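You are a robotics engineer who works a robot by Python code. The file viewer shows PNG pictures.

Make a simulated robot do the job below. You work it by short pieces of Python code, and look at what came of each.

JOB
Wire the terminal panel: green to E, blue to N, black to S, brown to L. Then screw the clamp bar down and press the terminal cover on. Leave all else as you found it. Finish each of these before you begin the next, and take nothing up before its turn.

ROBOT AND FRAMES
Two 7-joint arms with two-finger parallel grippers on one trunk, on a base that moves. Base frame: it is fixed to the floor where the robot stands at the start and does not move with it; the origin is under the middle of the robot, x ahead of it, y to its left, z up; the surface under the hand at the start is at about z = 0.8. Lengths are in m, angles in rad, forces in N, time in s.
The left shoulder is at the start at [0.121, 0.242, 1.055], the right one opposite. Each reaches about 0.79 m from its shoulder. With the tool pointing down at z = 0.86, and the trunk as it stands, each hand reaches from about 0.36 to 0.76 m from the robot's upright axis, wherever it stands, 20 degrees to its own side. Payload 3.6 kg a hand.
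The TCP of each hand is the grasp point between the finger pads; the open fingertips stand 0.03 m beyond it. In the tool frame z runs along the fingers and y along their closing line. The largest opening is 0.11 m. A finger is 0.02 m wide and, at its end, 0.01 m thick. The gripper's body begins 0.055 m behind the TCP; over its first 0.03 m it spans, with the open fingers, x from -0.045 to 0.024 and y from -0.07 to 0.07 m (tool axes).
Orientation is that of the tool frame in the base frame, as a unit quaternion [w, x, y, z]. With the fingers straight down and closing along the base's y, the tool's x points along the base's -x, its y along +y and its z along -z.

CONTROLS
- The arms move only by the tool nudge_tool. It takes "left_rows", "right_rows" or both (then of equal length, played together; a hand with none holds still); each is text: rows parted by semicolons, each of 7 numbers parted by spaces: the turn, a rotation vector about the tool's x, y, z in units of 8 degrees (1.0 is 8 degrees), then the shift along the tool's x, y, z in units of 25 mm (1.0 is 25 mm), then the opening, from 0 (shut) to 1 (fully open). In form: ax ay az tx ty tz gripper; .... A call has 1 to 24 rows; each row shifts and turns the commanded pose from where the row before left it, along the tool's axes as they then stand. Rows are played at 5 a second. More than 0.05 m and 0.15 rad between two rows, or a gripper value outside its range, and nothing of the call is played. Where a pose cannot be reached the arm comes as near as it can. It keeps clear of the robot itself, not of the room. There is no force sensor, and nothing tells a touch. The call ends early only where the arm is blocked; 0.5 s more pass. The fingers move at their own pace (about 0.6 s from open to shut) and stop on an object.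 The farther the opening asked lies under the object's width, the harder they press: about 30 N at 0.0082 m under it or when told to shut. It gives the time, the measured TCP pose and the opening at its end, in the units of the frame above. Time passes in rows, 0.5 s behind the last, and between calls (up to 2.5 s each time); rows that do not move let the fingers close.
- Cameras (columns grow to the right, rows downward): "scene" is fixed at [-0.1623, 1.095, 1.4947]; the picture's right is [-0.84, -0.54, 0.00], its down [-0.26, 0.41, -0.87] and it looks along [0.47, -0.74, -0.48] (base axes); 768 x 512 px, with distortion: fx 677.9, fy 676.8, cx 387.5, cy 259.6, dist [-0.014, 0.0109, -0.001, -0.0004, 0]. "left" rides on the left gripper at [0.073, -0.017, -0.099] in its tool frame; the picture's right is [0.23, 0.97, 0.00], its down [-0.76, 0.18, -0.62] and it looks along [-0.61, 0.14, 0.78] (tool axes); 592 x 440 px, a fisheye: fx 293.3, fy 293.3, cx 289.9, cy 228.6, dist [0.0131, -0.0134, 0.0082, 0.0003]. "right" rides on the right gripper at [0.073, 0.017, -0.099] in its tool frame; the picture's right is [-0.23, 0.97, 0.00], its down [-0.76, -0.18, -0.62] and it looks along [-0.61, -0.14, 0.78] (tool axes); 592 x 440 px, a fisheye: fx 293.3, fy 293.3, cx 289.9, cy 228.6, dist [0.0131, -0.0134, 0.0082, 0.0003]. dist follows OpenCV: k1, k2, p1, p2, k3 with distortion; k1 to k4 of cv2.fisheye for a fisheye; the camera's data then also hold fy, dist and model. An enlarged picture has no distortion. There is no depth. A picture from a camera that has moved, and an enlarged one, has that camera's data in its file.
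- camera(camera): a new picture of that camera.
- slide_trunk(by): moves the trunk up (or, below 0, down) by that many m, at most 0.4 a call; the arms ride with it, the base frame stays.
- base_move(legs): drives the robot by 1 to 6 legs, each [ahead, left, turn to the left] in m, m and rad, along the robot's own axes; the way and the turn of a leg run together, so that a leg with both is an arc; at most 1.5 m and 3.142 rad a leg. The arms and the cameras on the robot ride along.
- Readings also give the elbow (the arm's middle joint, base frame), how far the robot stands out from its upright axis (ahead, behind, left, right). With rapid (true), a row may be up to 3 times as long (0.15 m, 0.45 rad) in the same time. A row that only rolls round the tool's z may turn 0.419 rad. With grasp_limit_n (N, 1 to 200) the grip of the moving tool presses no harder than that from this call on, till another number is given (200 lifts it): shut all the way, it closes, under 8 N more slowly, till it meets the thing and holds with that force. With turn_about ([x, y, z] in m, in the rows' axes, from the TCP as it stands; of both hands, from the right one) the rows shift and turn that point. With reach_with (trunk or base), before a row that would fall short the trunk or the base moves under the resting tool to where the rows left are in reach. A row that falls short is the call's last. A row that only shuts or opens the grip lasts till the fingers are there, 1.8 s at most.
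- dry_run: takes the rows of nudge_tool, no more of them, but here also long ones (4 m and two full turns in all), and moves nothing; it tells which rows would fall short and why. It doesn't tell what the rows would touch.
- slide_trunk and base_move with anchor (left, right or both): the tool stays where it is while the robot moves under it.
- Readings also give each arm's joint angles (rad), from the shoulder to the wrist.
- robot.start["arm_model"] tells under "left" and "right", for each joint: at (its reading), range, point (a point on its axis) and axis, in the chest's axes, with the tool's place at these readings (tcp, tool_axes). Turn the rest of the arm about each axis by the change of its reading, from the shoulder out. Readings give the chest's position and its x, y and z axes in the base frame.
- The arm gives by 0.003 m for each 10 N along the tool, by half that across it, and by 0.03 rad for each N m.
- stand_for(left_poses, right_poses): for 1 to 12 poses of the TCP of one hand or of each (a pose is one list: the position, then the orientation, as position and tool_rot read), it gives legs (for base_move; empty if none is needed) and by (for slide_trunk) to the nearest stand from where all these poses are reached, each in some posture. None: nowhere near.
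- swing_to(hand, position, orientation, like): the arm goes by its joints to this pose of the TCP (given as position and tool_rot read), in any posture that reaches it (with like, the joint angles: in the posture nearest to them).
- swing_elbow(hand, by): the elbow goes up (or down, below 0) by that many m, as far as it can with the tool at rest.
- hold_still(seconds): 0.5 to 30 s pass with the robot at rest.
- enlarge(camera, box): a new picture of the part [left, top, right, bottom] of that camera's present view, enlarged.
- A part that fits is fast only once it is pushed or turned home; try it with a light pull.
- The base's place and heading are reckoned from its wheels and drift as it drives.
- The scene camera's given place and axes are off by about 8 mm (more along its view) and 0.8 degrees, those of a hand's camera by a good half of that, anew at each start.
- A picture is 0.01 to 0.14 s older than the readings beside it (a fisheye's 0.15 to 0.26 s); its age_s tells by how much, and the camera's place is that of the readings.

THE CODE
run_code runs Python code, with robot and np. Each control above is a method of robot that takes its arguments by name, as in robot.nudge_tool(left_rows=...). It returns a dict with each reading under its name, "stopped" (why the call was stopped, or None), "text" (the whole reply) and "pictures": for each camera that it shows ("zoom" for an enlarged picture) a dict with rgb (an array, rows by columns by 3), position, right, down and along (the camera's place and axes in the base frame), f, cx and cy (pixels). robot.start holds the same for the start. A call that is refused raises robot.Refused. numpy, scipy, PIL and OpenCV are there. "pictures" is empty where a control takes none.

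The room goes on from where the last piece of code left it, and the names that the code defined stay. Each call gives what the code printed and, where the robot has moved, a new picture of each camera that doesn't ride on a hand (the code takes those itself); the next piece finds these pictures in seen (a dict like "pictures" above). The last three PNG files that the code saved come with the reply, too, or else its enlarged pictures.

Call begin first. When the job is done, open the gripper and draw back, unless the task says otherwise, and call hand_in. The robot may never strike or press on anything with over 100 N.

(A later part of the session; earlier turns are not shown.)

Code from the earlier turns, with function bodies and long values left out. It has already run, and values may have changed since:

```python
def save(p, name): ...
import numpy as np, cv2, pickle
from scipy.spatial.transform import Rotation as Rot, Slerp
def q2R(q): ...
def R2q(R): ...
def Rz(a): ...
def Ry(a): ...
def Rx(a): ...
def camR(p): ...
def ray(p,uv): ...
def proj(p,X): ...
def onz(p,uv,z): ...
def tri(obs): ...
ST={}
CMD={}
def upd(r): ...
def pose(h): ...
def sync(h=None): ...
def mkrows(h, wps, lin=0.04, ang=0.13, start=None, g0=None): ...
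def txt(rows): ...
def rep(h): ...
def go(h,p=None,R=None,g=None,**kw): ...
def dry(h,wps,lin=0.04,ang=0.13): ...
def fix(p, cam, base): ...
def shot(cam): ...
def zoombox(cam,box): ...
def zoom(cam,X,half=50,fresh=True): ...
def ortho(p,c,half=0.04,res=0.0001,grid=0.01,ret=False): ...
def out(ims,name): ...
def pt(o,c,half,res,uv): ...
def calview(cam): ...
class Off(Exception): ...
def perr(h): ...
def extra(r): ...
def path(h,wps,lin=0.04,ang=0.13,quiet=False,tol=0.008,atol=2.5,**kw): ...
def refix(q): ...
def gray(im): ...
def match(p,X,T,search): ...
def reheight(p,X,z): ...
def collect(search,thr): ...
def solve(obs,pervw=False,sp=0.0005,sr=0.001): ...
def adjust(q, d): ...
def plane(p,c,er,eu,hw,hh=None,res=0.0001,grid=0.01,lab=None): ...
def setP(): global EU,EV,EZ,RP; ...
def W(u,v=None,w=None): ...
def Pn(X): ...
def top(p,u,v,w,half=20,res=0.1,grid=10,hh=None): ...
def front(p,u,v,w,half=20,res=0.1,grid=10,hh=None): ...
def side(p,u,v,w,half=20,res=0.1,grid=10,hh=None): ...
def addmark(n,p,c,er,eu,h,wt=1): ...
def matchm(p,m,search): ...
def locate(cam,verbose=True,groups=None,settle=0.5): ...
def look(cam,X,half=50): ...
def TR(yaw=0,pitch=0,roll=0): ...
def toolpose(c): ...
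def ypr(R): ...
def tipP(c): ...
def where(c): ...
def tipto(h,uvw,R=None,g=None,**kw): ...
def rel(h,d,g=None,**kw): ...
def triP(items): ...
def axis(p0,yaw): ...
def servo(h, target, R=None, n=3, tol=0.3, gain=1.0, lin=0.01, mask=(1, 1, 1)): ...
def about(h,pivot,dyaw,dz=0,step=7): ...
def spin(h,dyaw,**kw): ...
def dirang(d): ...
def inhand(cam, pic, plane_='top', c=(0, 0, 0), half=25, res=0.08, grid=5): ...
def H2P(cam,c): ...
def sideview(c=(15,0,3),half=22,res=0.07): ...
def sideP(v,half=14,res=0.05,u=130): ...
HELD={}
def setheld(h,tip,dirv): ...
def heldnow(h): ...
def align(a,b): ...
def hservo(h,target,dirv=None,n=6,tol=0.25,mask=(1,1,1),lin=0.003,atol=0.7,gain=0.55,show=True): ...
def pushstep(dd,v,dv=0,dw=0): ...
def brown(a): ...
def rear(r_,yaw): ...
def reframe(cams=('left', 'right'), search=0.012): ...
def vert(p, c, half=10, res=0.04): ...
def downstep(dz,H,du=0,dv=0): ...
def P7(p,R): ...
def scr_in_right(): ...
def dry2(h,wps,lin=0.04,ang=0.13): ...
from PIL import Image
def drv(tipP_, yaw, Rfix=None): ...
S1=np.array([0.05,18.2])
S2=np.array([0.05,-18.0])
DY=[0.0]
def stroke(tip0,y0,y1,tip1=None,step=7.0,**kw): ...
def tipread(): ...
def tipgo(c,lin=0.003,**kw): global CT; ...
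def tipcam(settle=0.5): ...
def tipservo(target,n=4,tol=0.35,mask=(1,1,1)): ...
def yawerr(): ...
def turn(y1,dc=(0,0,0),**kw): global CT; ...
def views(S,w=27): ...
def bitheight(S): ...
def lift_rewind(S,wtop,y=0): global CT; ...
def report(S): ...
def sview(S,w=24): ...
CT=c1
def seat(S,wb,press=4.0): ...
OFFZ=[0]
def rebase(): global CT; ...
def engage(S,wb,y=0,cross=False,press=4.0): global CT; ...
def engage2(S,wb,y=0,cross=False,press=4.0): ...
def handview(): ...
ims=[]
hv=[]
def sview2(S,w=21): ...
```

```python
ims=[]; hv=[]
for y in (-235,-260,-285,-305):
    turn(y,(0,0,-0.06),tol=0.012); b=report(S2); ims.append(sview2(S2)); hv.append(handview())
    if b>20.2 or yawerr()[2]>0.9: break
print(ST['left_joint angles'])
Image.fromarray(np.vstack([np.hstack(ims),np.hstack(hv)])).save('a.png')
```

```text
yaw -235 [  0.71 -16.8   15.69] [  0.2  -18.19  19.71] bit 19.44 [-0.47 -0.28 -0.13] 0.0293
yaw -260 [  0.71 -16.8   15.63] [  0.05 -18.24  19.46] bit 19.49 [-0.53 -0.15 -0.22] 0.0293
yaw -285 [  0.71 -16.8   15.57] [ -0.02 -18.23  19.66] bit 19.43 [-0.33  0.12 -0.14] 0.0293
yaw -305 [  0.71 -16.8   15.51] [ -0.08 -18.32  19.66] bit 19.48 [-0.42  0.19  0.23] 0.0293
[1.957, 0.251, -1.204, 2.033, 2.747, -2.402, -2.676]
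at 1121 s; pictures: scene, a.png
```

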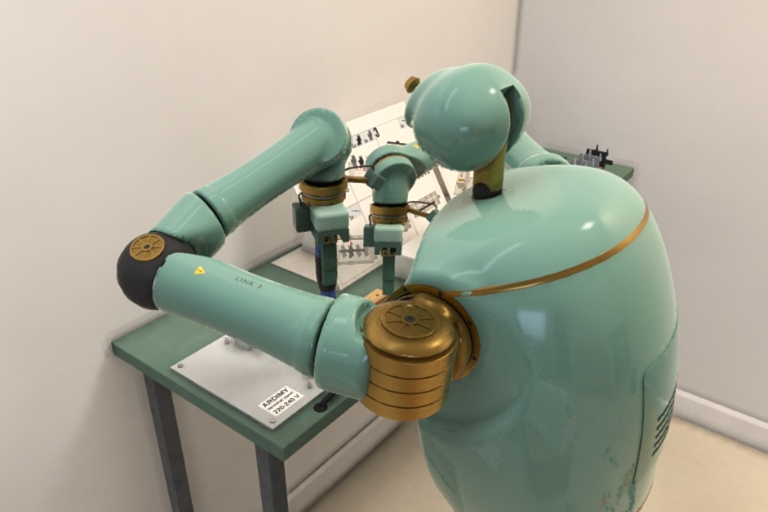

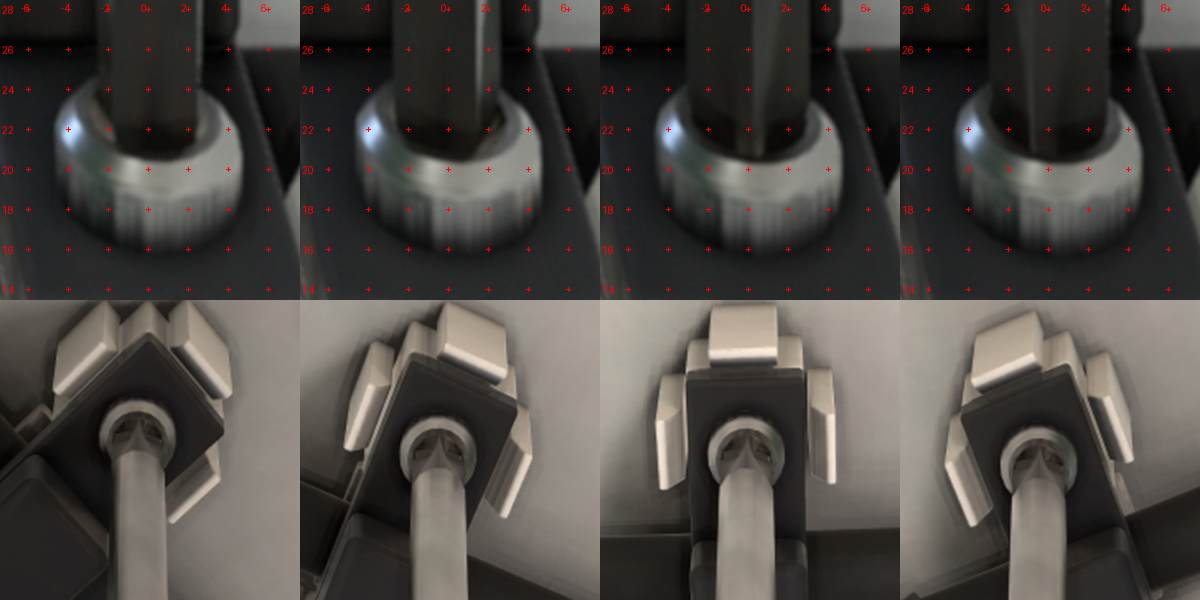

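```python
engage2(S2,19.5,y=-27,press=5.5)
ims=[sview2(S2)]; hv=[handview()]; e0=yawerr()[2]
for y in (-50,-70,-90,-110,-130):
    turn(y,(0,0,-0.04),tol=0.012); b=report(S2); ims.append(sview2(S2)); hv.append(handview())
    if b>20.1 or yawerr()[2]-e0>0.9: break
Image.fromarray(np.vstack([np.hstack(ims),np.hstack(hv)])).save('a.png')
```

```text
centred [  0.26 -17.87  26.04] [  0.09 -16.75  26.  ]
seat [  0.09 -16.75  13.96] [ -0.25 -18.02  19.69] bit 19.36 off -0.0 [0.1  0.09 0.28]
yaw -50 [  0.09 -16.75  13.92] [ -0.24 -17.99  19.58] bit 19.35 [-0.14 -0.01  0.1 ] 0.0293
yaw -70 [  0.09 -16.75  13.88] [ -0.31 -17.96  19.56] bit 19.23 [0.2  0.07 0.02] 0.0293
yaw -90 [  0.09 -16.75  13.84] [ -0.09 -17.89  19.27] bit 19.14 [ 0.28 -0.2   0.05] 0.0293
yaw -110 [  0.09 -16.75  13.8 ] [ -0.13 -17.93  19.25] bit 19.18 [ 0.05 -0.19  0.22] 0.0293
yaw -130 [  0.09 -16.75  13.76] [ -0.19 -17.71  19.54] bit 19.02 [ 0.21 -0.43  0.1 ] 0.0293
at 1146 s; pictures: scene, a.png
```

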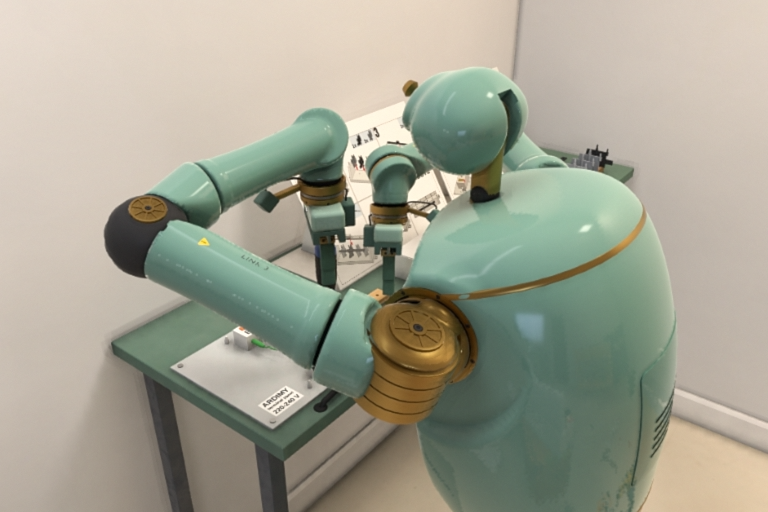

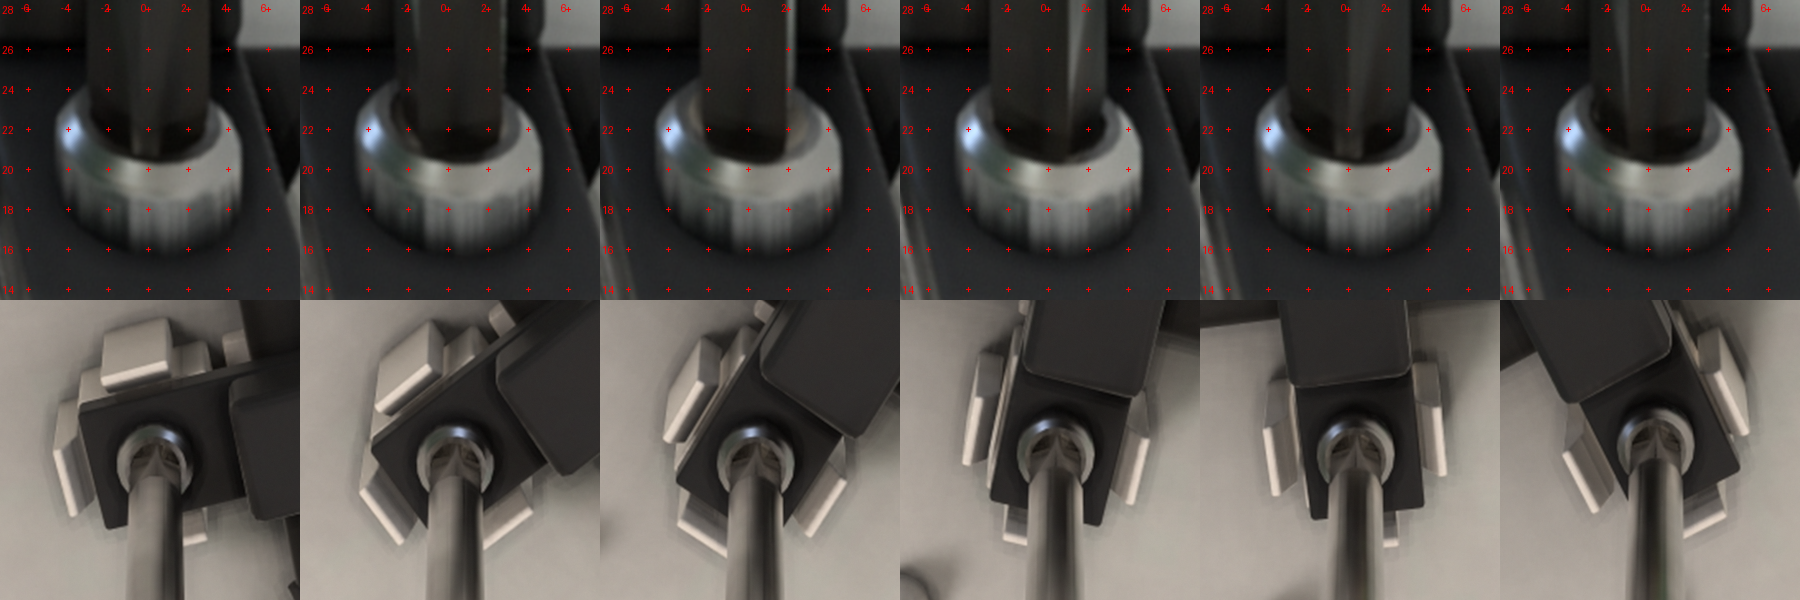

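```python
CR={'S2':-130+8}
engage2(S1,20.35,y=-4,cross=True,press=5.0)
def sview1(w=24):
    zr=look('right',W(*S1,w),24); return side(zr,*S1,w,7.5,0.05,2)
ims=[sview1()]; hv=[handview()]; e0=yawerr()[2]
for y in (-100,-190,-235,-275,-300):
    turn(y,(0,0,-0.15),tol=0.012); b=report(S1); ims.append(sview1()); hv.append(handview())
    if b>20.9 or yawerr()[2]-e0>0.9: break
CR['S1']=DY[0]+8
Image.fromarray(np.vstack([np.hstack(ims),np.hstack(hv)])).save('a.png')
```

```text
centred [ 0.44 18.56 27.69] [-0.26 17.38 26.85]
seat [-0.26 17.38 14.51] [-0.07 17.96 20.46] bit 20.38 off -0.8 [ 0.34 -0.21  0.18]
yaw -100 [-0.26 17.38 14.36] [-0.39 18.5  20.25] bit 20.02 [ 0.4  -0.32  0.2 ] 0.0293
yaw -190 [-0.26 17.38 14.21] [ 0.22 18.44 20.22] bit 19.64 [ 0.34 -0.44  0.42] 0.0293
yaw -235 [-0.26 17.38 14.06] [ 0.22 18.1  19.86] bit 19.68 [ 0.23 -0.69  0.37] 0.0293
yaw -275 [-0.26 17.38 13.91] [ 0.23 17.58 19.19] bit 19.86 [ 0.25 -0.37  0.01] 0.0293
yaw -300 [-0.26 17.38 13.76] [-0.29 17.43 19.87] bit 19.84 [ 0.37 -0.47  0.41] 0.0293
at 1172 s; pictures: scene, a.png
```

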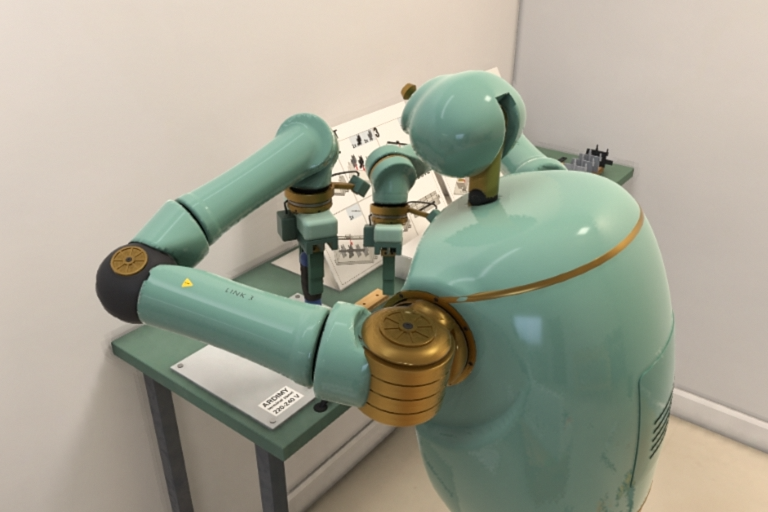

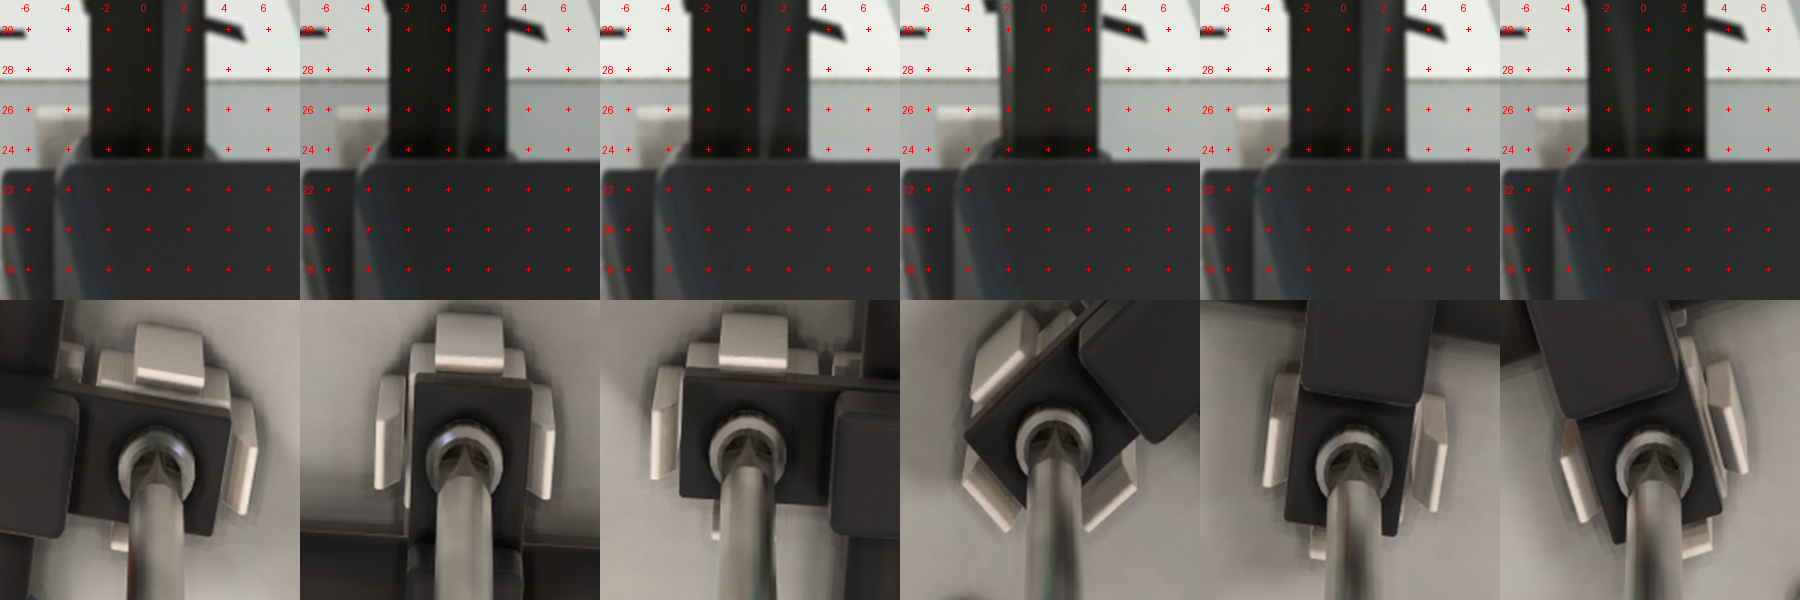

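```python
def camyaw():
    R=toolpose('left')[1]; return np.degrees(Rot.from_matrix(R@CMD['left'][1].T).as_rotvec())[2]
engage2(S1,19.7,y=-22,press=5.5)
ims=[sview1()]; hv=[handview()]; e0=camyaw(); print('cy',e0)
for y in (-60,-100,-140,-170,-200):
    turn(y,(0,0,-0.06),tol=0.012); b=report(S1); ims.append(sview1()); hv.append(handview()); print('   lag %.2f'%(camyaw()-e0))
    if b>20.3 or camyaw()-e0>0.8: break
CR['S1']=DY[0]+8
Image.fromarray(np.vstack([np.hstack(ims),np.hstack(hv)])).save('a.png')
```

```text
centred [ 0.08 17.87 26.58] [ 0.05 18.2  26.2 ]
seat [ 0.05 18.2  13.82] [-0.6  18.08 19.74] bit 19.81 off -0.4 [0.18 0.09 0.03]
cy 0.022264401839440014
yaw -60 [ 0.05 18.2  13.76] [-0.51 18.34 19.73] bit 19.56 [ 0.34 -0.22  0.04] 0.0293
   lag -0.05
yaw -100 [ 0.05 18.2  13.7 ] [-0.35 18.61 19.57] bit 19.25 [ 0.53 -0.5  -0.21] 0.0293
   lag -0.21
yaw -140 [ 0.05 18.2  13.64] [-0.05 18.58 19.46] bit 19.19 [ 0.44 -0.38 -0.23] 0.0293
   lag -0.34
yaw -170 [ 0.05 18.2  13.58] [ 0.14 18.57 19.51] bit 19.19 [ 0.21 -0.39 -0.17] 0.0293
   lag -0.27
yaw -200 [ 0.05 18.2  13.52] [ 0.5  18.1  19.46] bit 19.34 [ 0.15 -0.76 -0.08] 0.0293
   lag -0.14
at 1198 s; pictures: scene, a.png
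```

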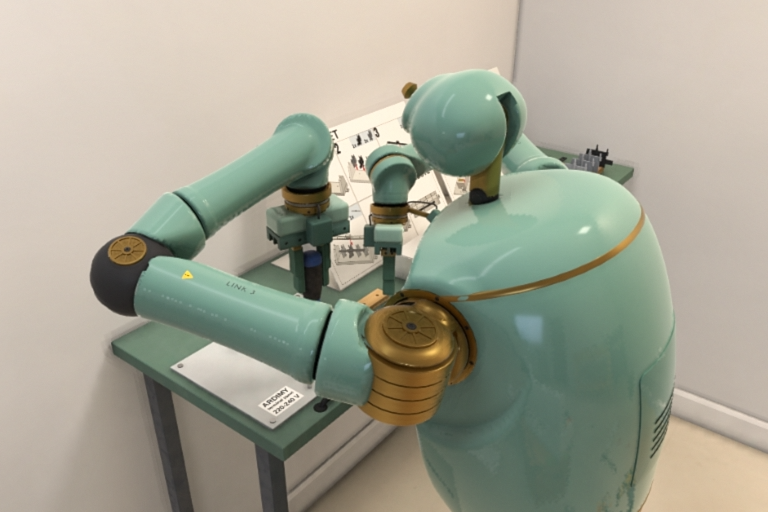

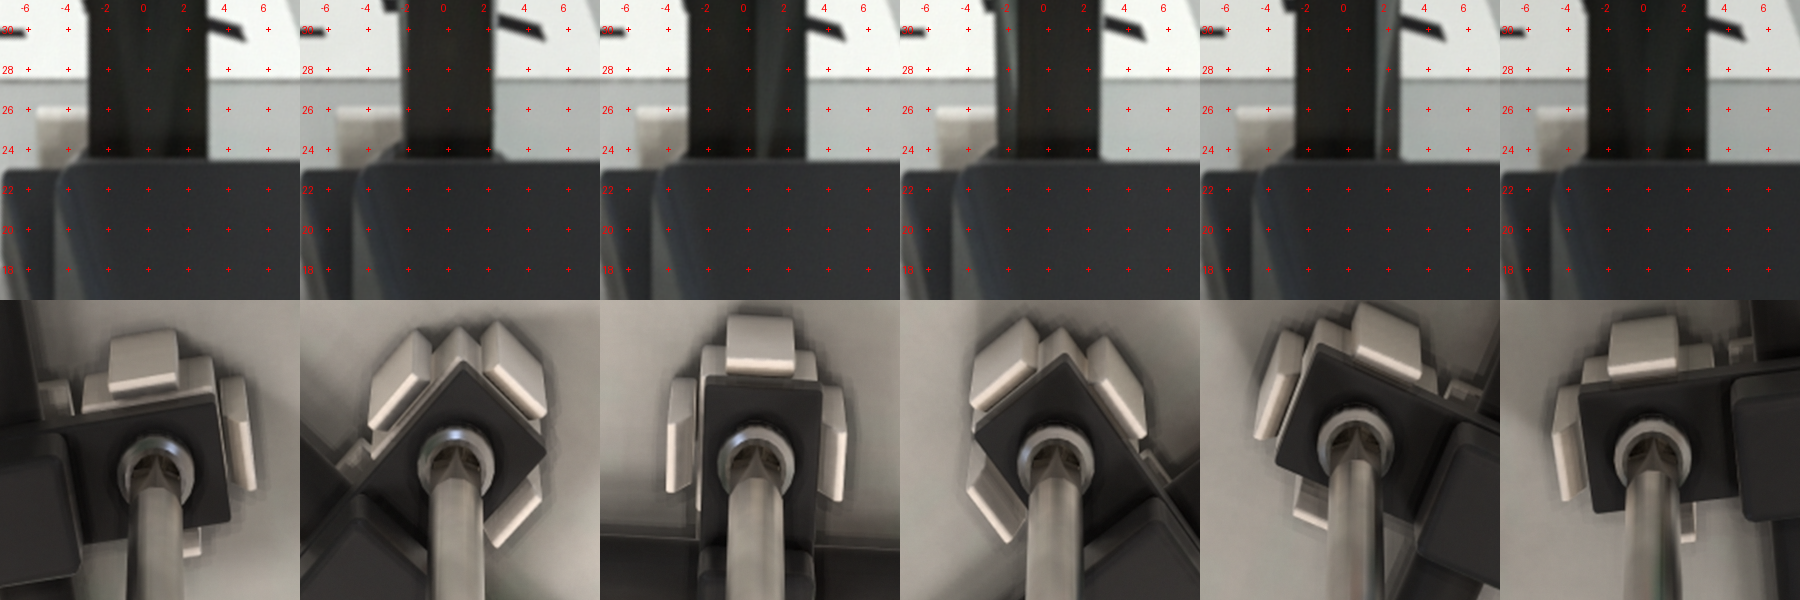

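```python
ims=[]; hv=[]
for y in (-225,-250,-275,-300):
    turn(y,(0,0,-0.06),tol=0.012); b=report(S1); ims.append(sview1()); hv.append(handview()); print('   lag %.2f'%(camyaw()-e0))
    if b>20.1 or camyaw()-e0>0.7: break
CR['S1']=DY[0]+8
Image.fromarray(np.vstack([np.hstack(ims),np.hstack(hv)])).save('a.png')
```

```text
yaw -225 [ 0.05 18.2  13.46] [ 0.33 17.79 19.42] bit 19.50 [ 0.02 -0.84 -0.14] 0.0293
   lag -0.12
yaw -250 [ 0.05 18.2  13.4 ] [ 0.25 17.41 19.37] bit 19.70 [-0.11 -0.88  0.01] 0.0293
   lag -0.03
yaw -275 [ 0.05 18.2  13.34] [-0.26 17.32 19.7 ] bit 19.77 [-0.25 -0.49  0.08] 0.0293
   lag 0.05
yaw -300 [ 0.05 18.2  13.28] [-0.53 17.52 19.67] bit 19.70 [-0.09 -0.32  0.31] 0.0293
   lag 0.16
at 1205 s; pictures: scene, a.png
```

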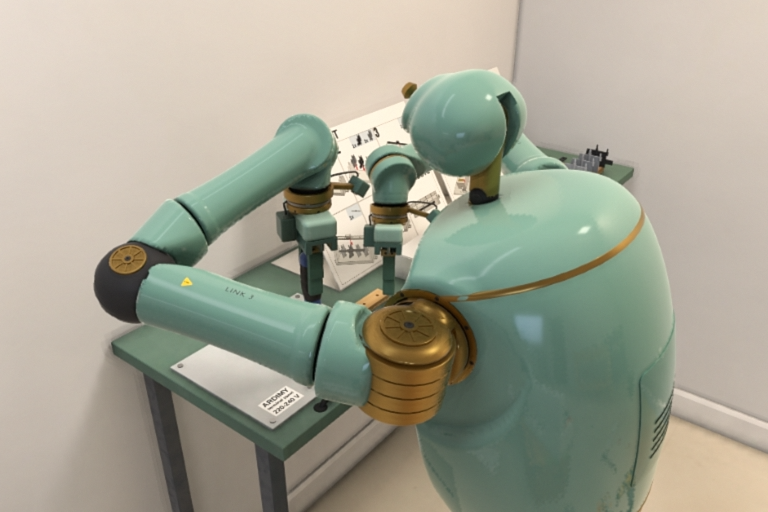

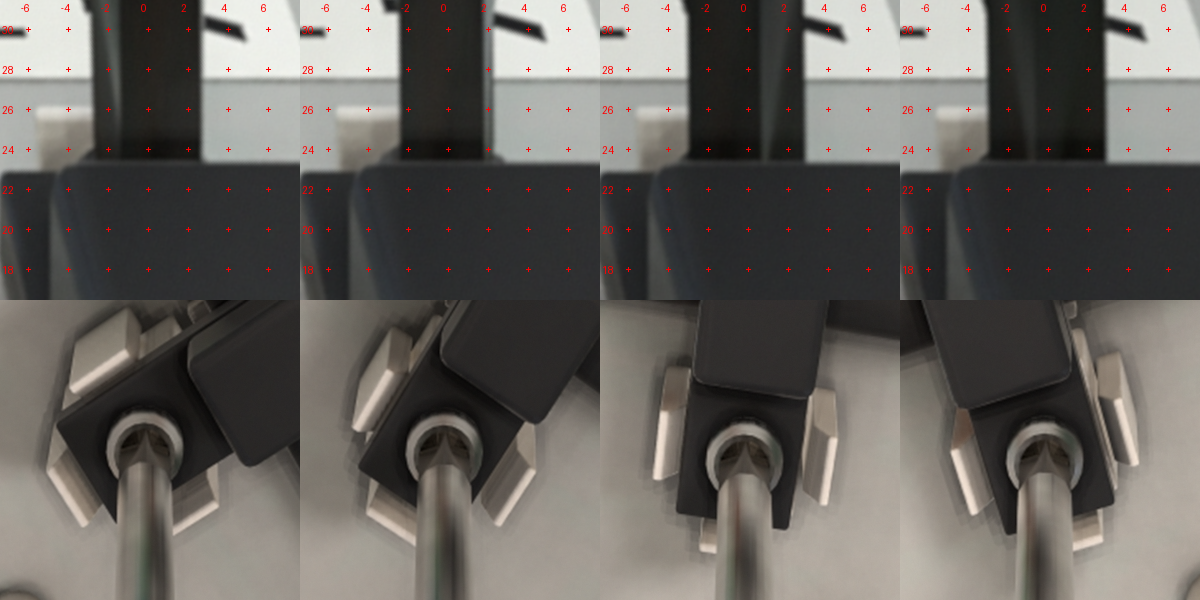

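```python
def inspect_heads(y=None):
    global CT
    tipgo(CT+[0,0,6],tol=0.015); tipgo(CT+[0,0,22],lin=0.004,tol=0.015)
    c1=np.array([10,CT[1],CT[2]+3]); stroke(CT,DY[0],-20 if y is None else y,c1,step=7.4); CT=c1
    t=rebase(); print(t); locate('right',settle=0,verbose=False)
    zl=look('left',W(0,0,25),26); zr=look('right',W(0,0,22),26)
    out([top(zl,*S1,22.3,7,0.035,2),top(zl,*S2,22.3,7,0.035,2),side(zr,*S1,24,7,0.035,2),side(zr,*S2,21,7,0.035,2)],'a.png')
    out([zl,zr],'b.png')
inspect_heads(); print(CR)
```

```text
[10.3101 18.3158 46.1329]
{'S2': -122, 'S1': -292}
at 1216 s; pictures: scene, a.png, b.png
```

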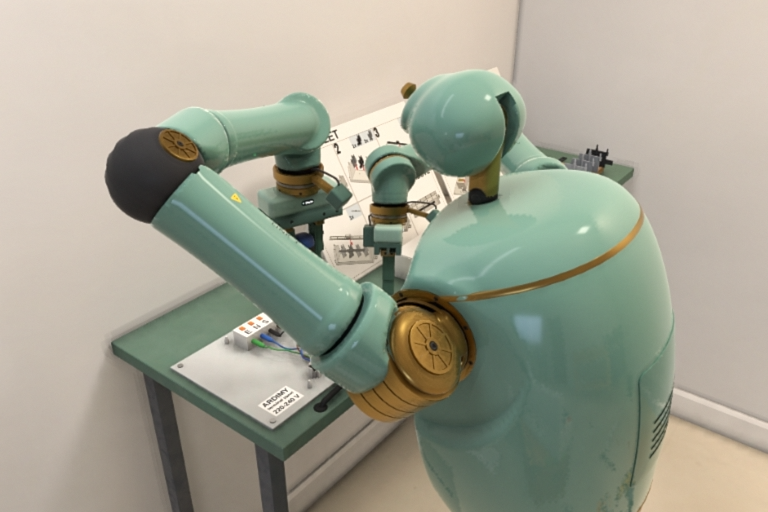

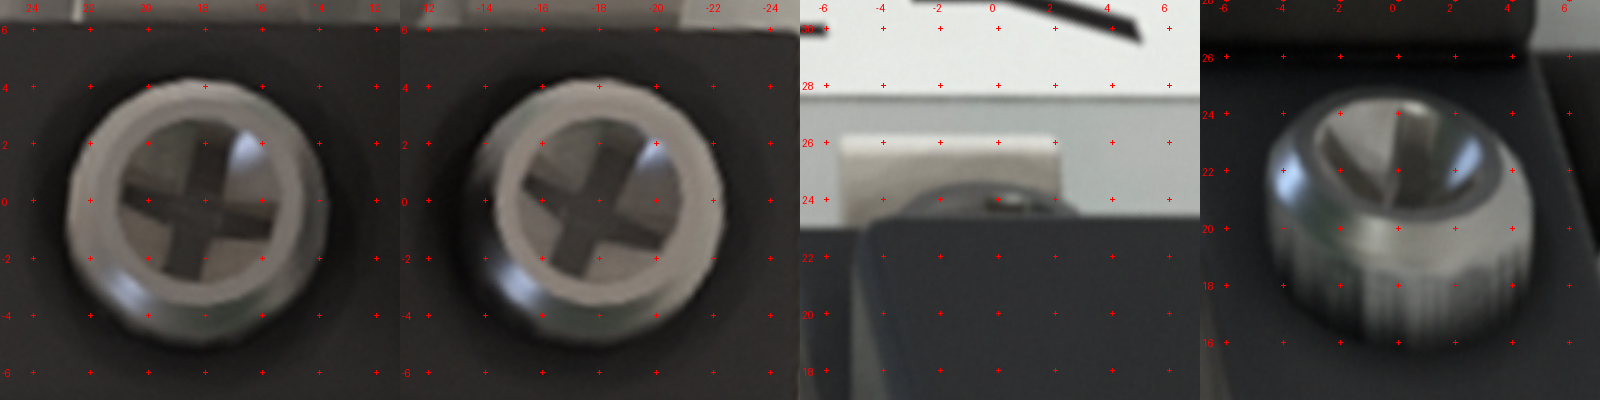

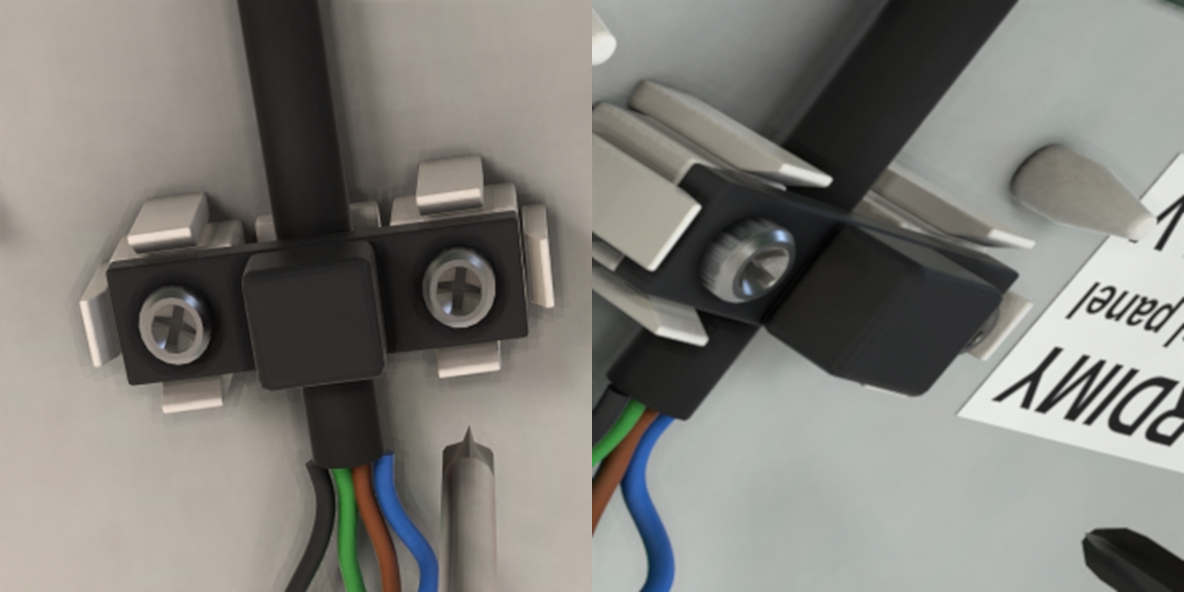

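```python
def fine2():
    zr=look('right',W(*S2,21),24)
    im=side(zr,*S2,22,13,0.025,0); g=cv2.cvtColor(im,cv2.COLOR_RGB2GRAY).astype(np.float32); return g
def shift(g0,g1,u0,u1,w0,w1):
    n=g0.shape[0]; c=lambda u:int(n/2+u/0.025); r=lambda w:int(n/2-(w-22)/0.025)
    T=g0[r(w1):r(w0),c(u0):c(u1)]; m=40
    Sx=g1[max(0,r(w1)-m):r(w0)+m,max(0,c(u0)-m):c(u1)+m]
    res=cv2.matchTemplate(Sx,T,cv2.TM_CCOEFF_NORMED); _,mx,_,l=cv2.minMaxLoc(res)
    return round(-(l[1]-m)*0.025,3)
def heights(g0):
    g=fine2()
    return dict(head=shift(g0,g,-5.5,-2.9,20,24.5),guideL=shift(g0,g,-11.8,-8.6,16,23.5),guideR=shift(g0,g,8,11.8,16,23.5),knob=shift(g0,g,3.6,7.5,25,28))
engage2(S2,19.45,y=-31,cross=True,press=5.5)
G0=fine2(); ims=[sview2(S2)]; hv=[handview()]; e0=camyaw()
for y in (-65,-100,-135,-170,-205):
    turn(y,(0,0,-0.05),tol=0.012); b=report(S2); ims.append(sview2(S2)); hv.append(handview()); print('   lag %.2f'%(camyaw()-e0),heights(G0))
    if b>20.1 or camyaw()-e0>0.7: break
CR['S2']=DY[0]+8
Image.fromarray(np.vstack([np.hstack(ims),np.hstack(hv)])).save('a.png')
```

```text
centred [ -0.25 -18.26  27.26] [  1.45 -17.27  25.95]
seat [  1.45 -17.27  12.64] [ -0.7  -17.7   19.35] bit 19.17 off -1.3 [0.16 0.18 0.07]
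yaw -65 [  1.45 -17.27  12.59] [ -0.46 -17.61  19.44] bit 19.11 [0.19 0.12 0.52] 0.0293
   lag 0.41 {'head': 0.0, 'guideL': -0.025, 'guideR': -0.025, 'knob': 0.0}
yaw -100 [  1.45 -17.27  12.54] [ -0.16 -17.37  19.19] bit 18.82 [0.28 0.03 0.52] 0.0293
   lag 0.28 {'head': -0.025, 'guideL': -0.025, 'guideR': -0.025, 'knob': 0.0}
yaw -135 [  1.45 -17.27  12.49] [ -0.23 -18.14  19.34] bit 19.27 [-0.05 -0.17  0.82] 0.0293
   lag 0.69 {'head': -0.05, 'guideL': -0.025, 'guideR': -0.025, 'knob': -0.025}
yaw -170 [  1.45 -17.27  12.44] [ -0.32 -18.11  19.17] bit 19.20 [-0.13 -0.29  0.87] 0.0293
   lag 0.79 {'head': -0.05, 'guideL': -0.025, 'guideR': -0.025, 'knob': -0.025}
at 1232 s; pictures: scene, a.png
```

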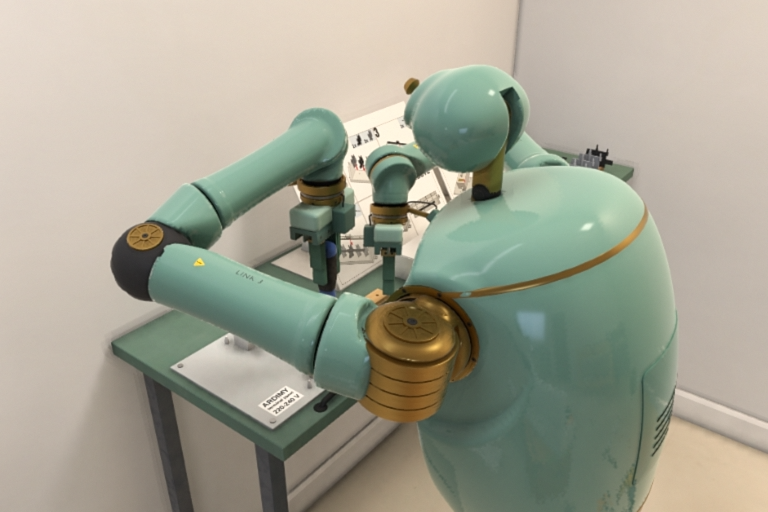

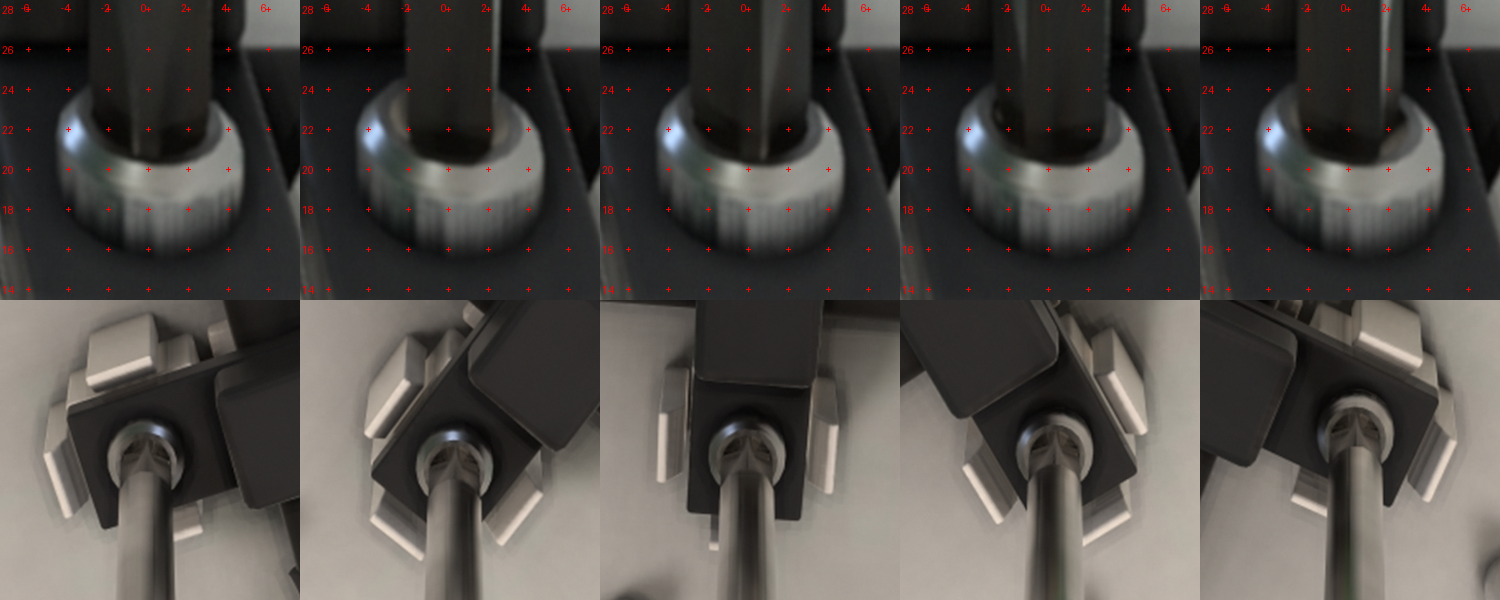

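```python
for y in (-167,-164,-161,-166,-171,-175,-179):
    turn(y,tol=0.012); t=tipcam(); print(y,'lag %.2f'%(camyaw()-e0),yawerr(),t.round(2))
```

```text
-167 lag -0.41 [ 0.01 -0.29 -0.18] [ -0.34 -18.03  19.27]
-164 lag -0.45 [-0.08 -0.18 -0.19] [ -0.34 -18.31  19.52]
-161 lag -0.53 [ 0.08 -0.4  -0.43] [ -0.28 -18.13  19.41]
-166 lag 0.04 [ 0.14 -0.28  0.31] [ -0.29 -18.08  19.42]
-171 lag 0.29 [ 0.2  -0.17  0.37] [ -0.37 -18.02  19.23]
-175 lag 0.64 [ 0.05 -0.29  0.59] [ -0.3  -17.97  19.35]
-179 lag 0.80 [-0.1  -0.28  0.92] [ -0.46 -18.07  19.3 ]
at 1239 s; pictures: scene, 4517_zoom.png, 4518_zoom.png, 4519_zoom.png
```

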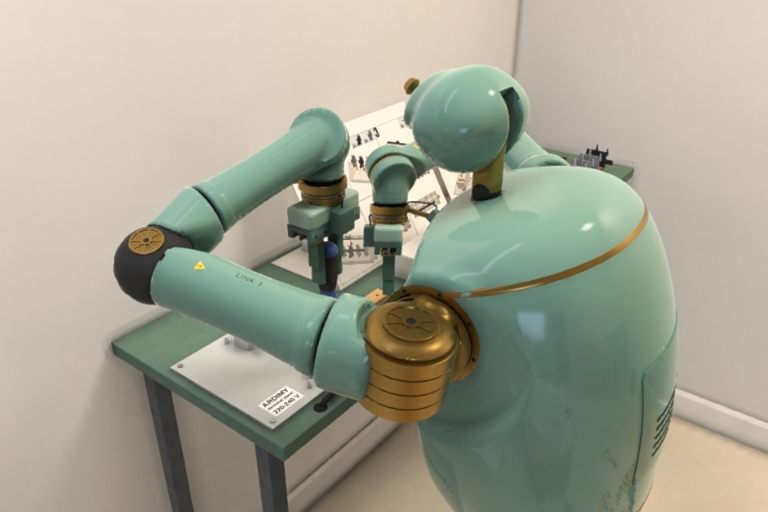

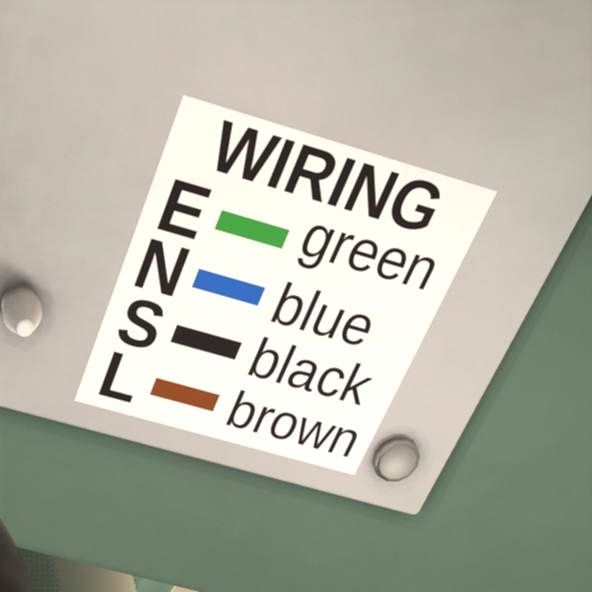

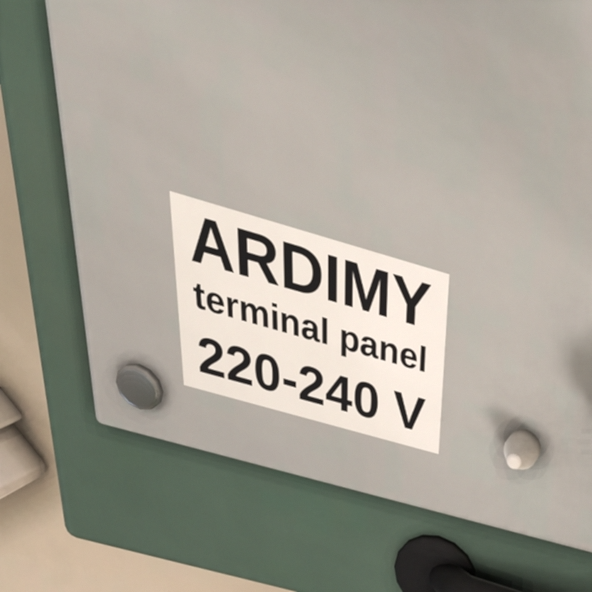

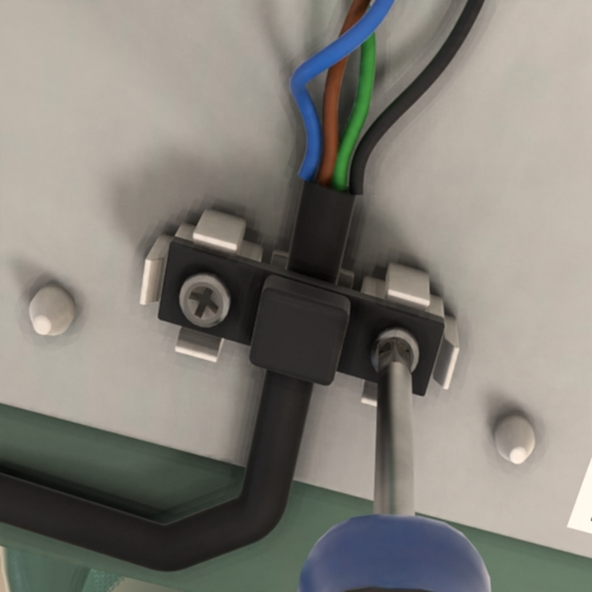

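```python
ims=[]; hv=[]
for y in range(-191,-270,-12):
    turn(y,tol=0.012); b=report(S2); lag=camyaw()-e0; ims.append(sview2(S2)); hv.append(handview()); print('   lag %.2f'%lag,heights(G0))
    if b>19.9 or lag>1.4: break
CR['S2']=DY[0]+8
Image.fromarray(np.vstack([np.hstack(ims[-6:]),np.hstack(hv[-6:])])).save('a.png')
```

```text
yaw -191 [  1.45 -17.27  12.44] [ -0.75 -18.34  19.33] bit 19.35 [-0.09 -0.14  0.95] 0.0293
   lag 0.80 {'head': -0.05, 'guideL': -0.025, 'guideR': -0.025, 'knob': -0.025}
yaw -203 [  1.45 -17.27  12.44] [ -0.27 -18.12  18.74] bit 19.12 [ 0.02 -0.26  2.34] 0.0302
   lag 2.18 {'head': -0.025, 'guideL': -0.025, 'guideR': -0.025, 'knob': -0.025}
at 1242 s; pictures: scene, a.png
```

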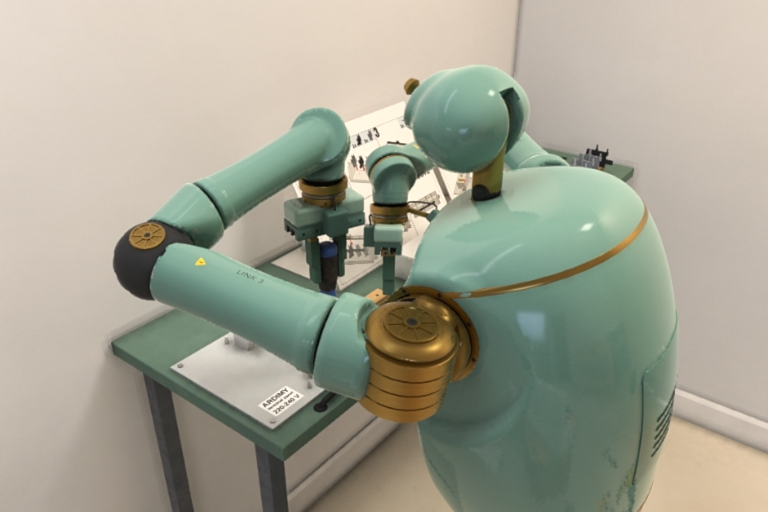

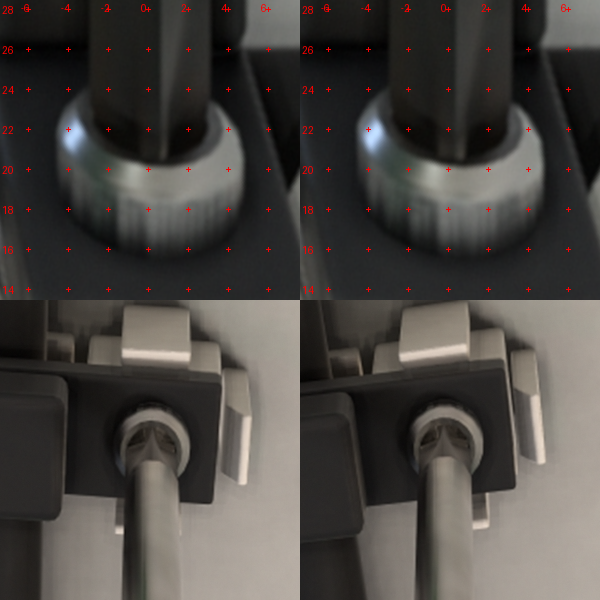

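```python
turn(-192,tol=0.012,atol=4); t=tipcam(); print('lag',camyaw()-e0,ST['left_opening'])
engage2(S1,19.6,y=-20,cross=True,press=5.5)
e0=camyaw(); print('e0',e0); hv=[]
y=-20
while y>-290:
    lag=camyaw()-e0
    y-= 10 if y<-35 else 8
    turn(y,tol=0.012,atol=4); t=tipcam(settle=0); lag=camyaw()-e0; print(y,'lag %.2f'%lag,t.round(2),ST['left_opening'])
    if t[2]>20.4 or lag>1.4 or ST['left_opening']>0.0299: break
report(S1); out([sview1(),handview()],'a.png')
```

```text
lag -0.1659731757242292 0.0302
centred [ 0.04 18.37 26.05] [-0.53 19.18 26.1 ]
seat [-0.53 19.18 14.15] [ 0.06 18.37 19.71] bit 20.24 off 0.0 [-0.09  0.04  0.03]
yaw -12 [-0.53 19.18 14.15] [ 0.16 17.76 19.63] bit 20.70 [-0.27 -0.04 -0.14] 0.029
yaw -28 [-0.53 19.18 14.15] [-0.02 17.79 18.67] bit 19.74 [-0.29 -0.03  0.08] 0.029
e0 -0.029251282725156286
-28 lag 0.01 [ 0.01 17.82 18.6 ] 0.029
-36 lag 1.30 [ 0.02 17.9  18.28] 0.029
-46 lag 0.74 [ 0.47 17.16 18.74] 0.029
-56 lag 1.42 [-0.13 17.82 18.09] 0.029
yaw -56 [-0.53 19.18 14.15] [-0.18 17.71 18.54] bit 19.82 [-0.44 -0.12  0.71] 0.029
at 1264 s; pictures: scene, a.png
```

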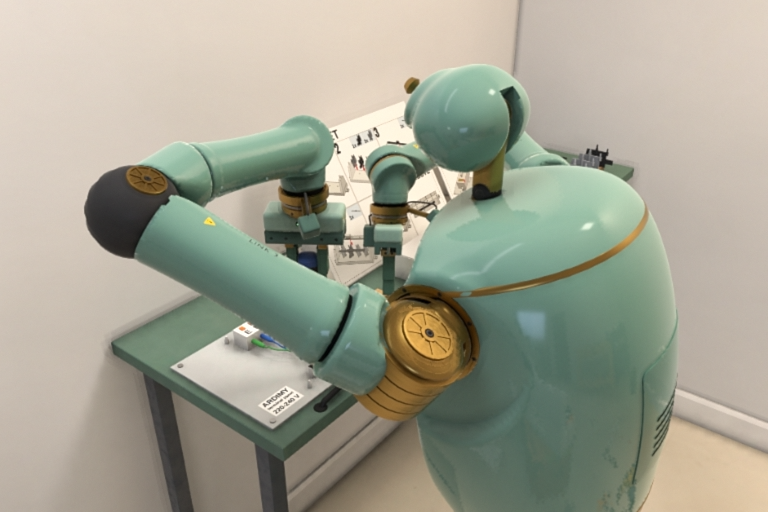

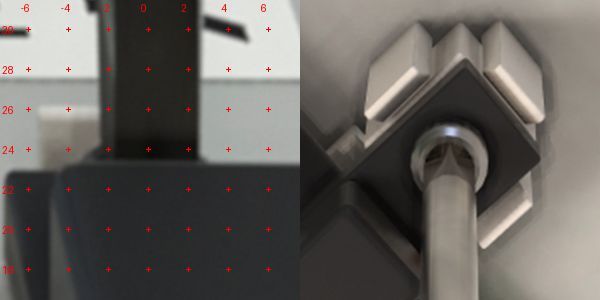

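```python
y=DY[0]
while y>-290:
    y-=9
    turn(y,tol=0.012,atol=4); t=tipcam(); lag=camyaw()-e0; print(y,'lag %.2f'%lag,yawerr()[2],t.round(2),ST['left_opening'])
    if t[2]>19.4 or lag>1.4 or ST['left_opening']>0.0298: break
report(S1); out([sview1(),handview()],'a.png')
```

```text
-65 lag 0.70 0.75 [-0.29 17.79 18.69] 0.029
-74 lag 0.81 0.92 [-0.3  17.83 18.69] 0.029
-83 lag 0.94 0.99 [-0.41 17.92 18.39] 0.029
-92 lag 0.72 0.51 [-0.4  17.92 18.38] 0.029
-101 lag 1.10 1.04 [-0.5  18.03 18.65] 0.029
-110 lag 1.09 1.14 [-0.48 18.06 18.42] 0.029
-119 lag 0.91 1.0 [-0.48 18.11 18.54] 0.029
-128 lag 1.99 2.1 [-0.64 17.3  18.19] 0.0301
yaw -128 [-0.53 19.18 14.15] [-0.64 17.3  18.19] bit 20.01 [-0.03  0.23  2.1 ] 0.0301
at 1274 s; pictures: scene, a.png
```

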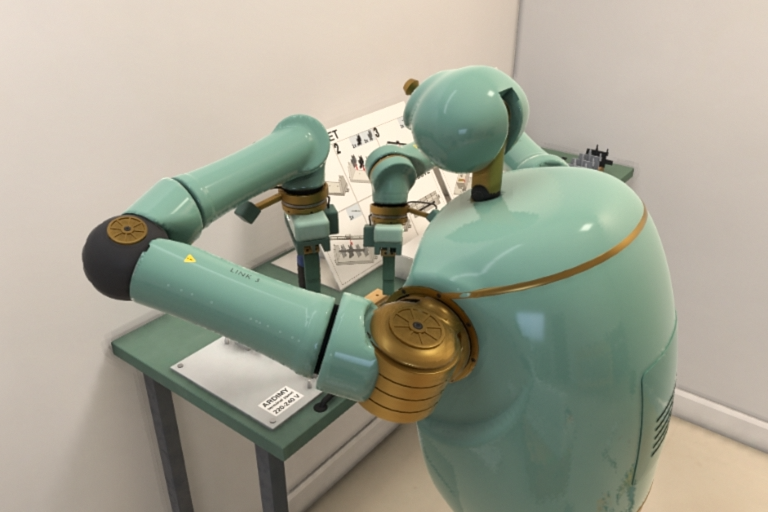

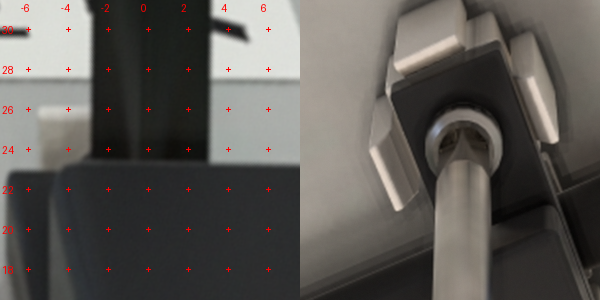

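```python
turn(-120,tol=0.012,atol=4); t=tipcam(); print('lag',camyaw()-e0,ST['left_opening'])
inspect_heads(y=0)
print(ST['left_opening'])
```

```text
lag -0.1174996828238051 0.0301
[10.5924 18.1987 45.6271]
0.0301
at 1282 s; pictures: scene, a.png, b.png
```

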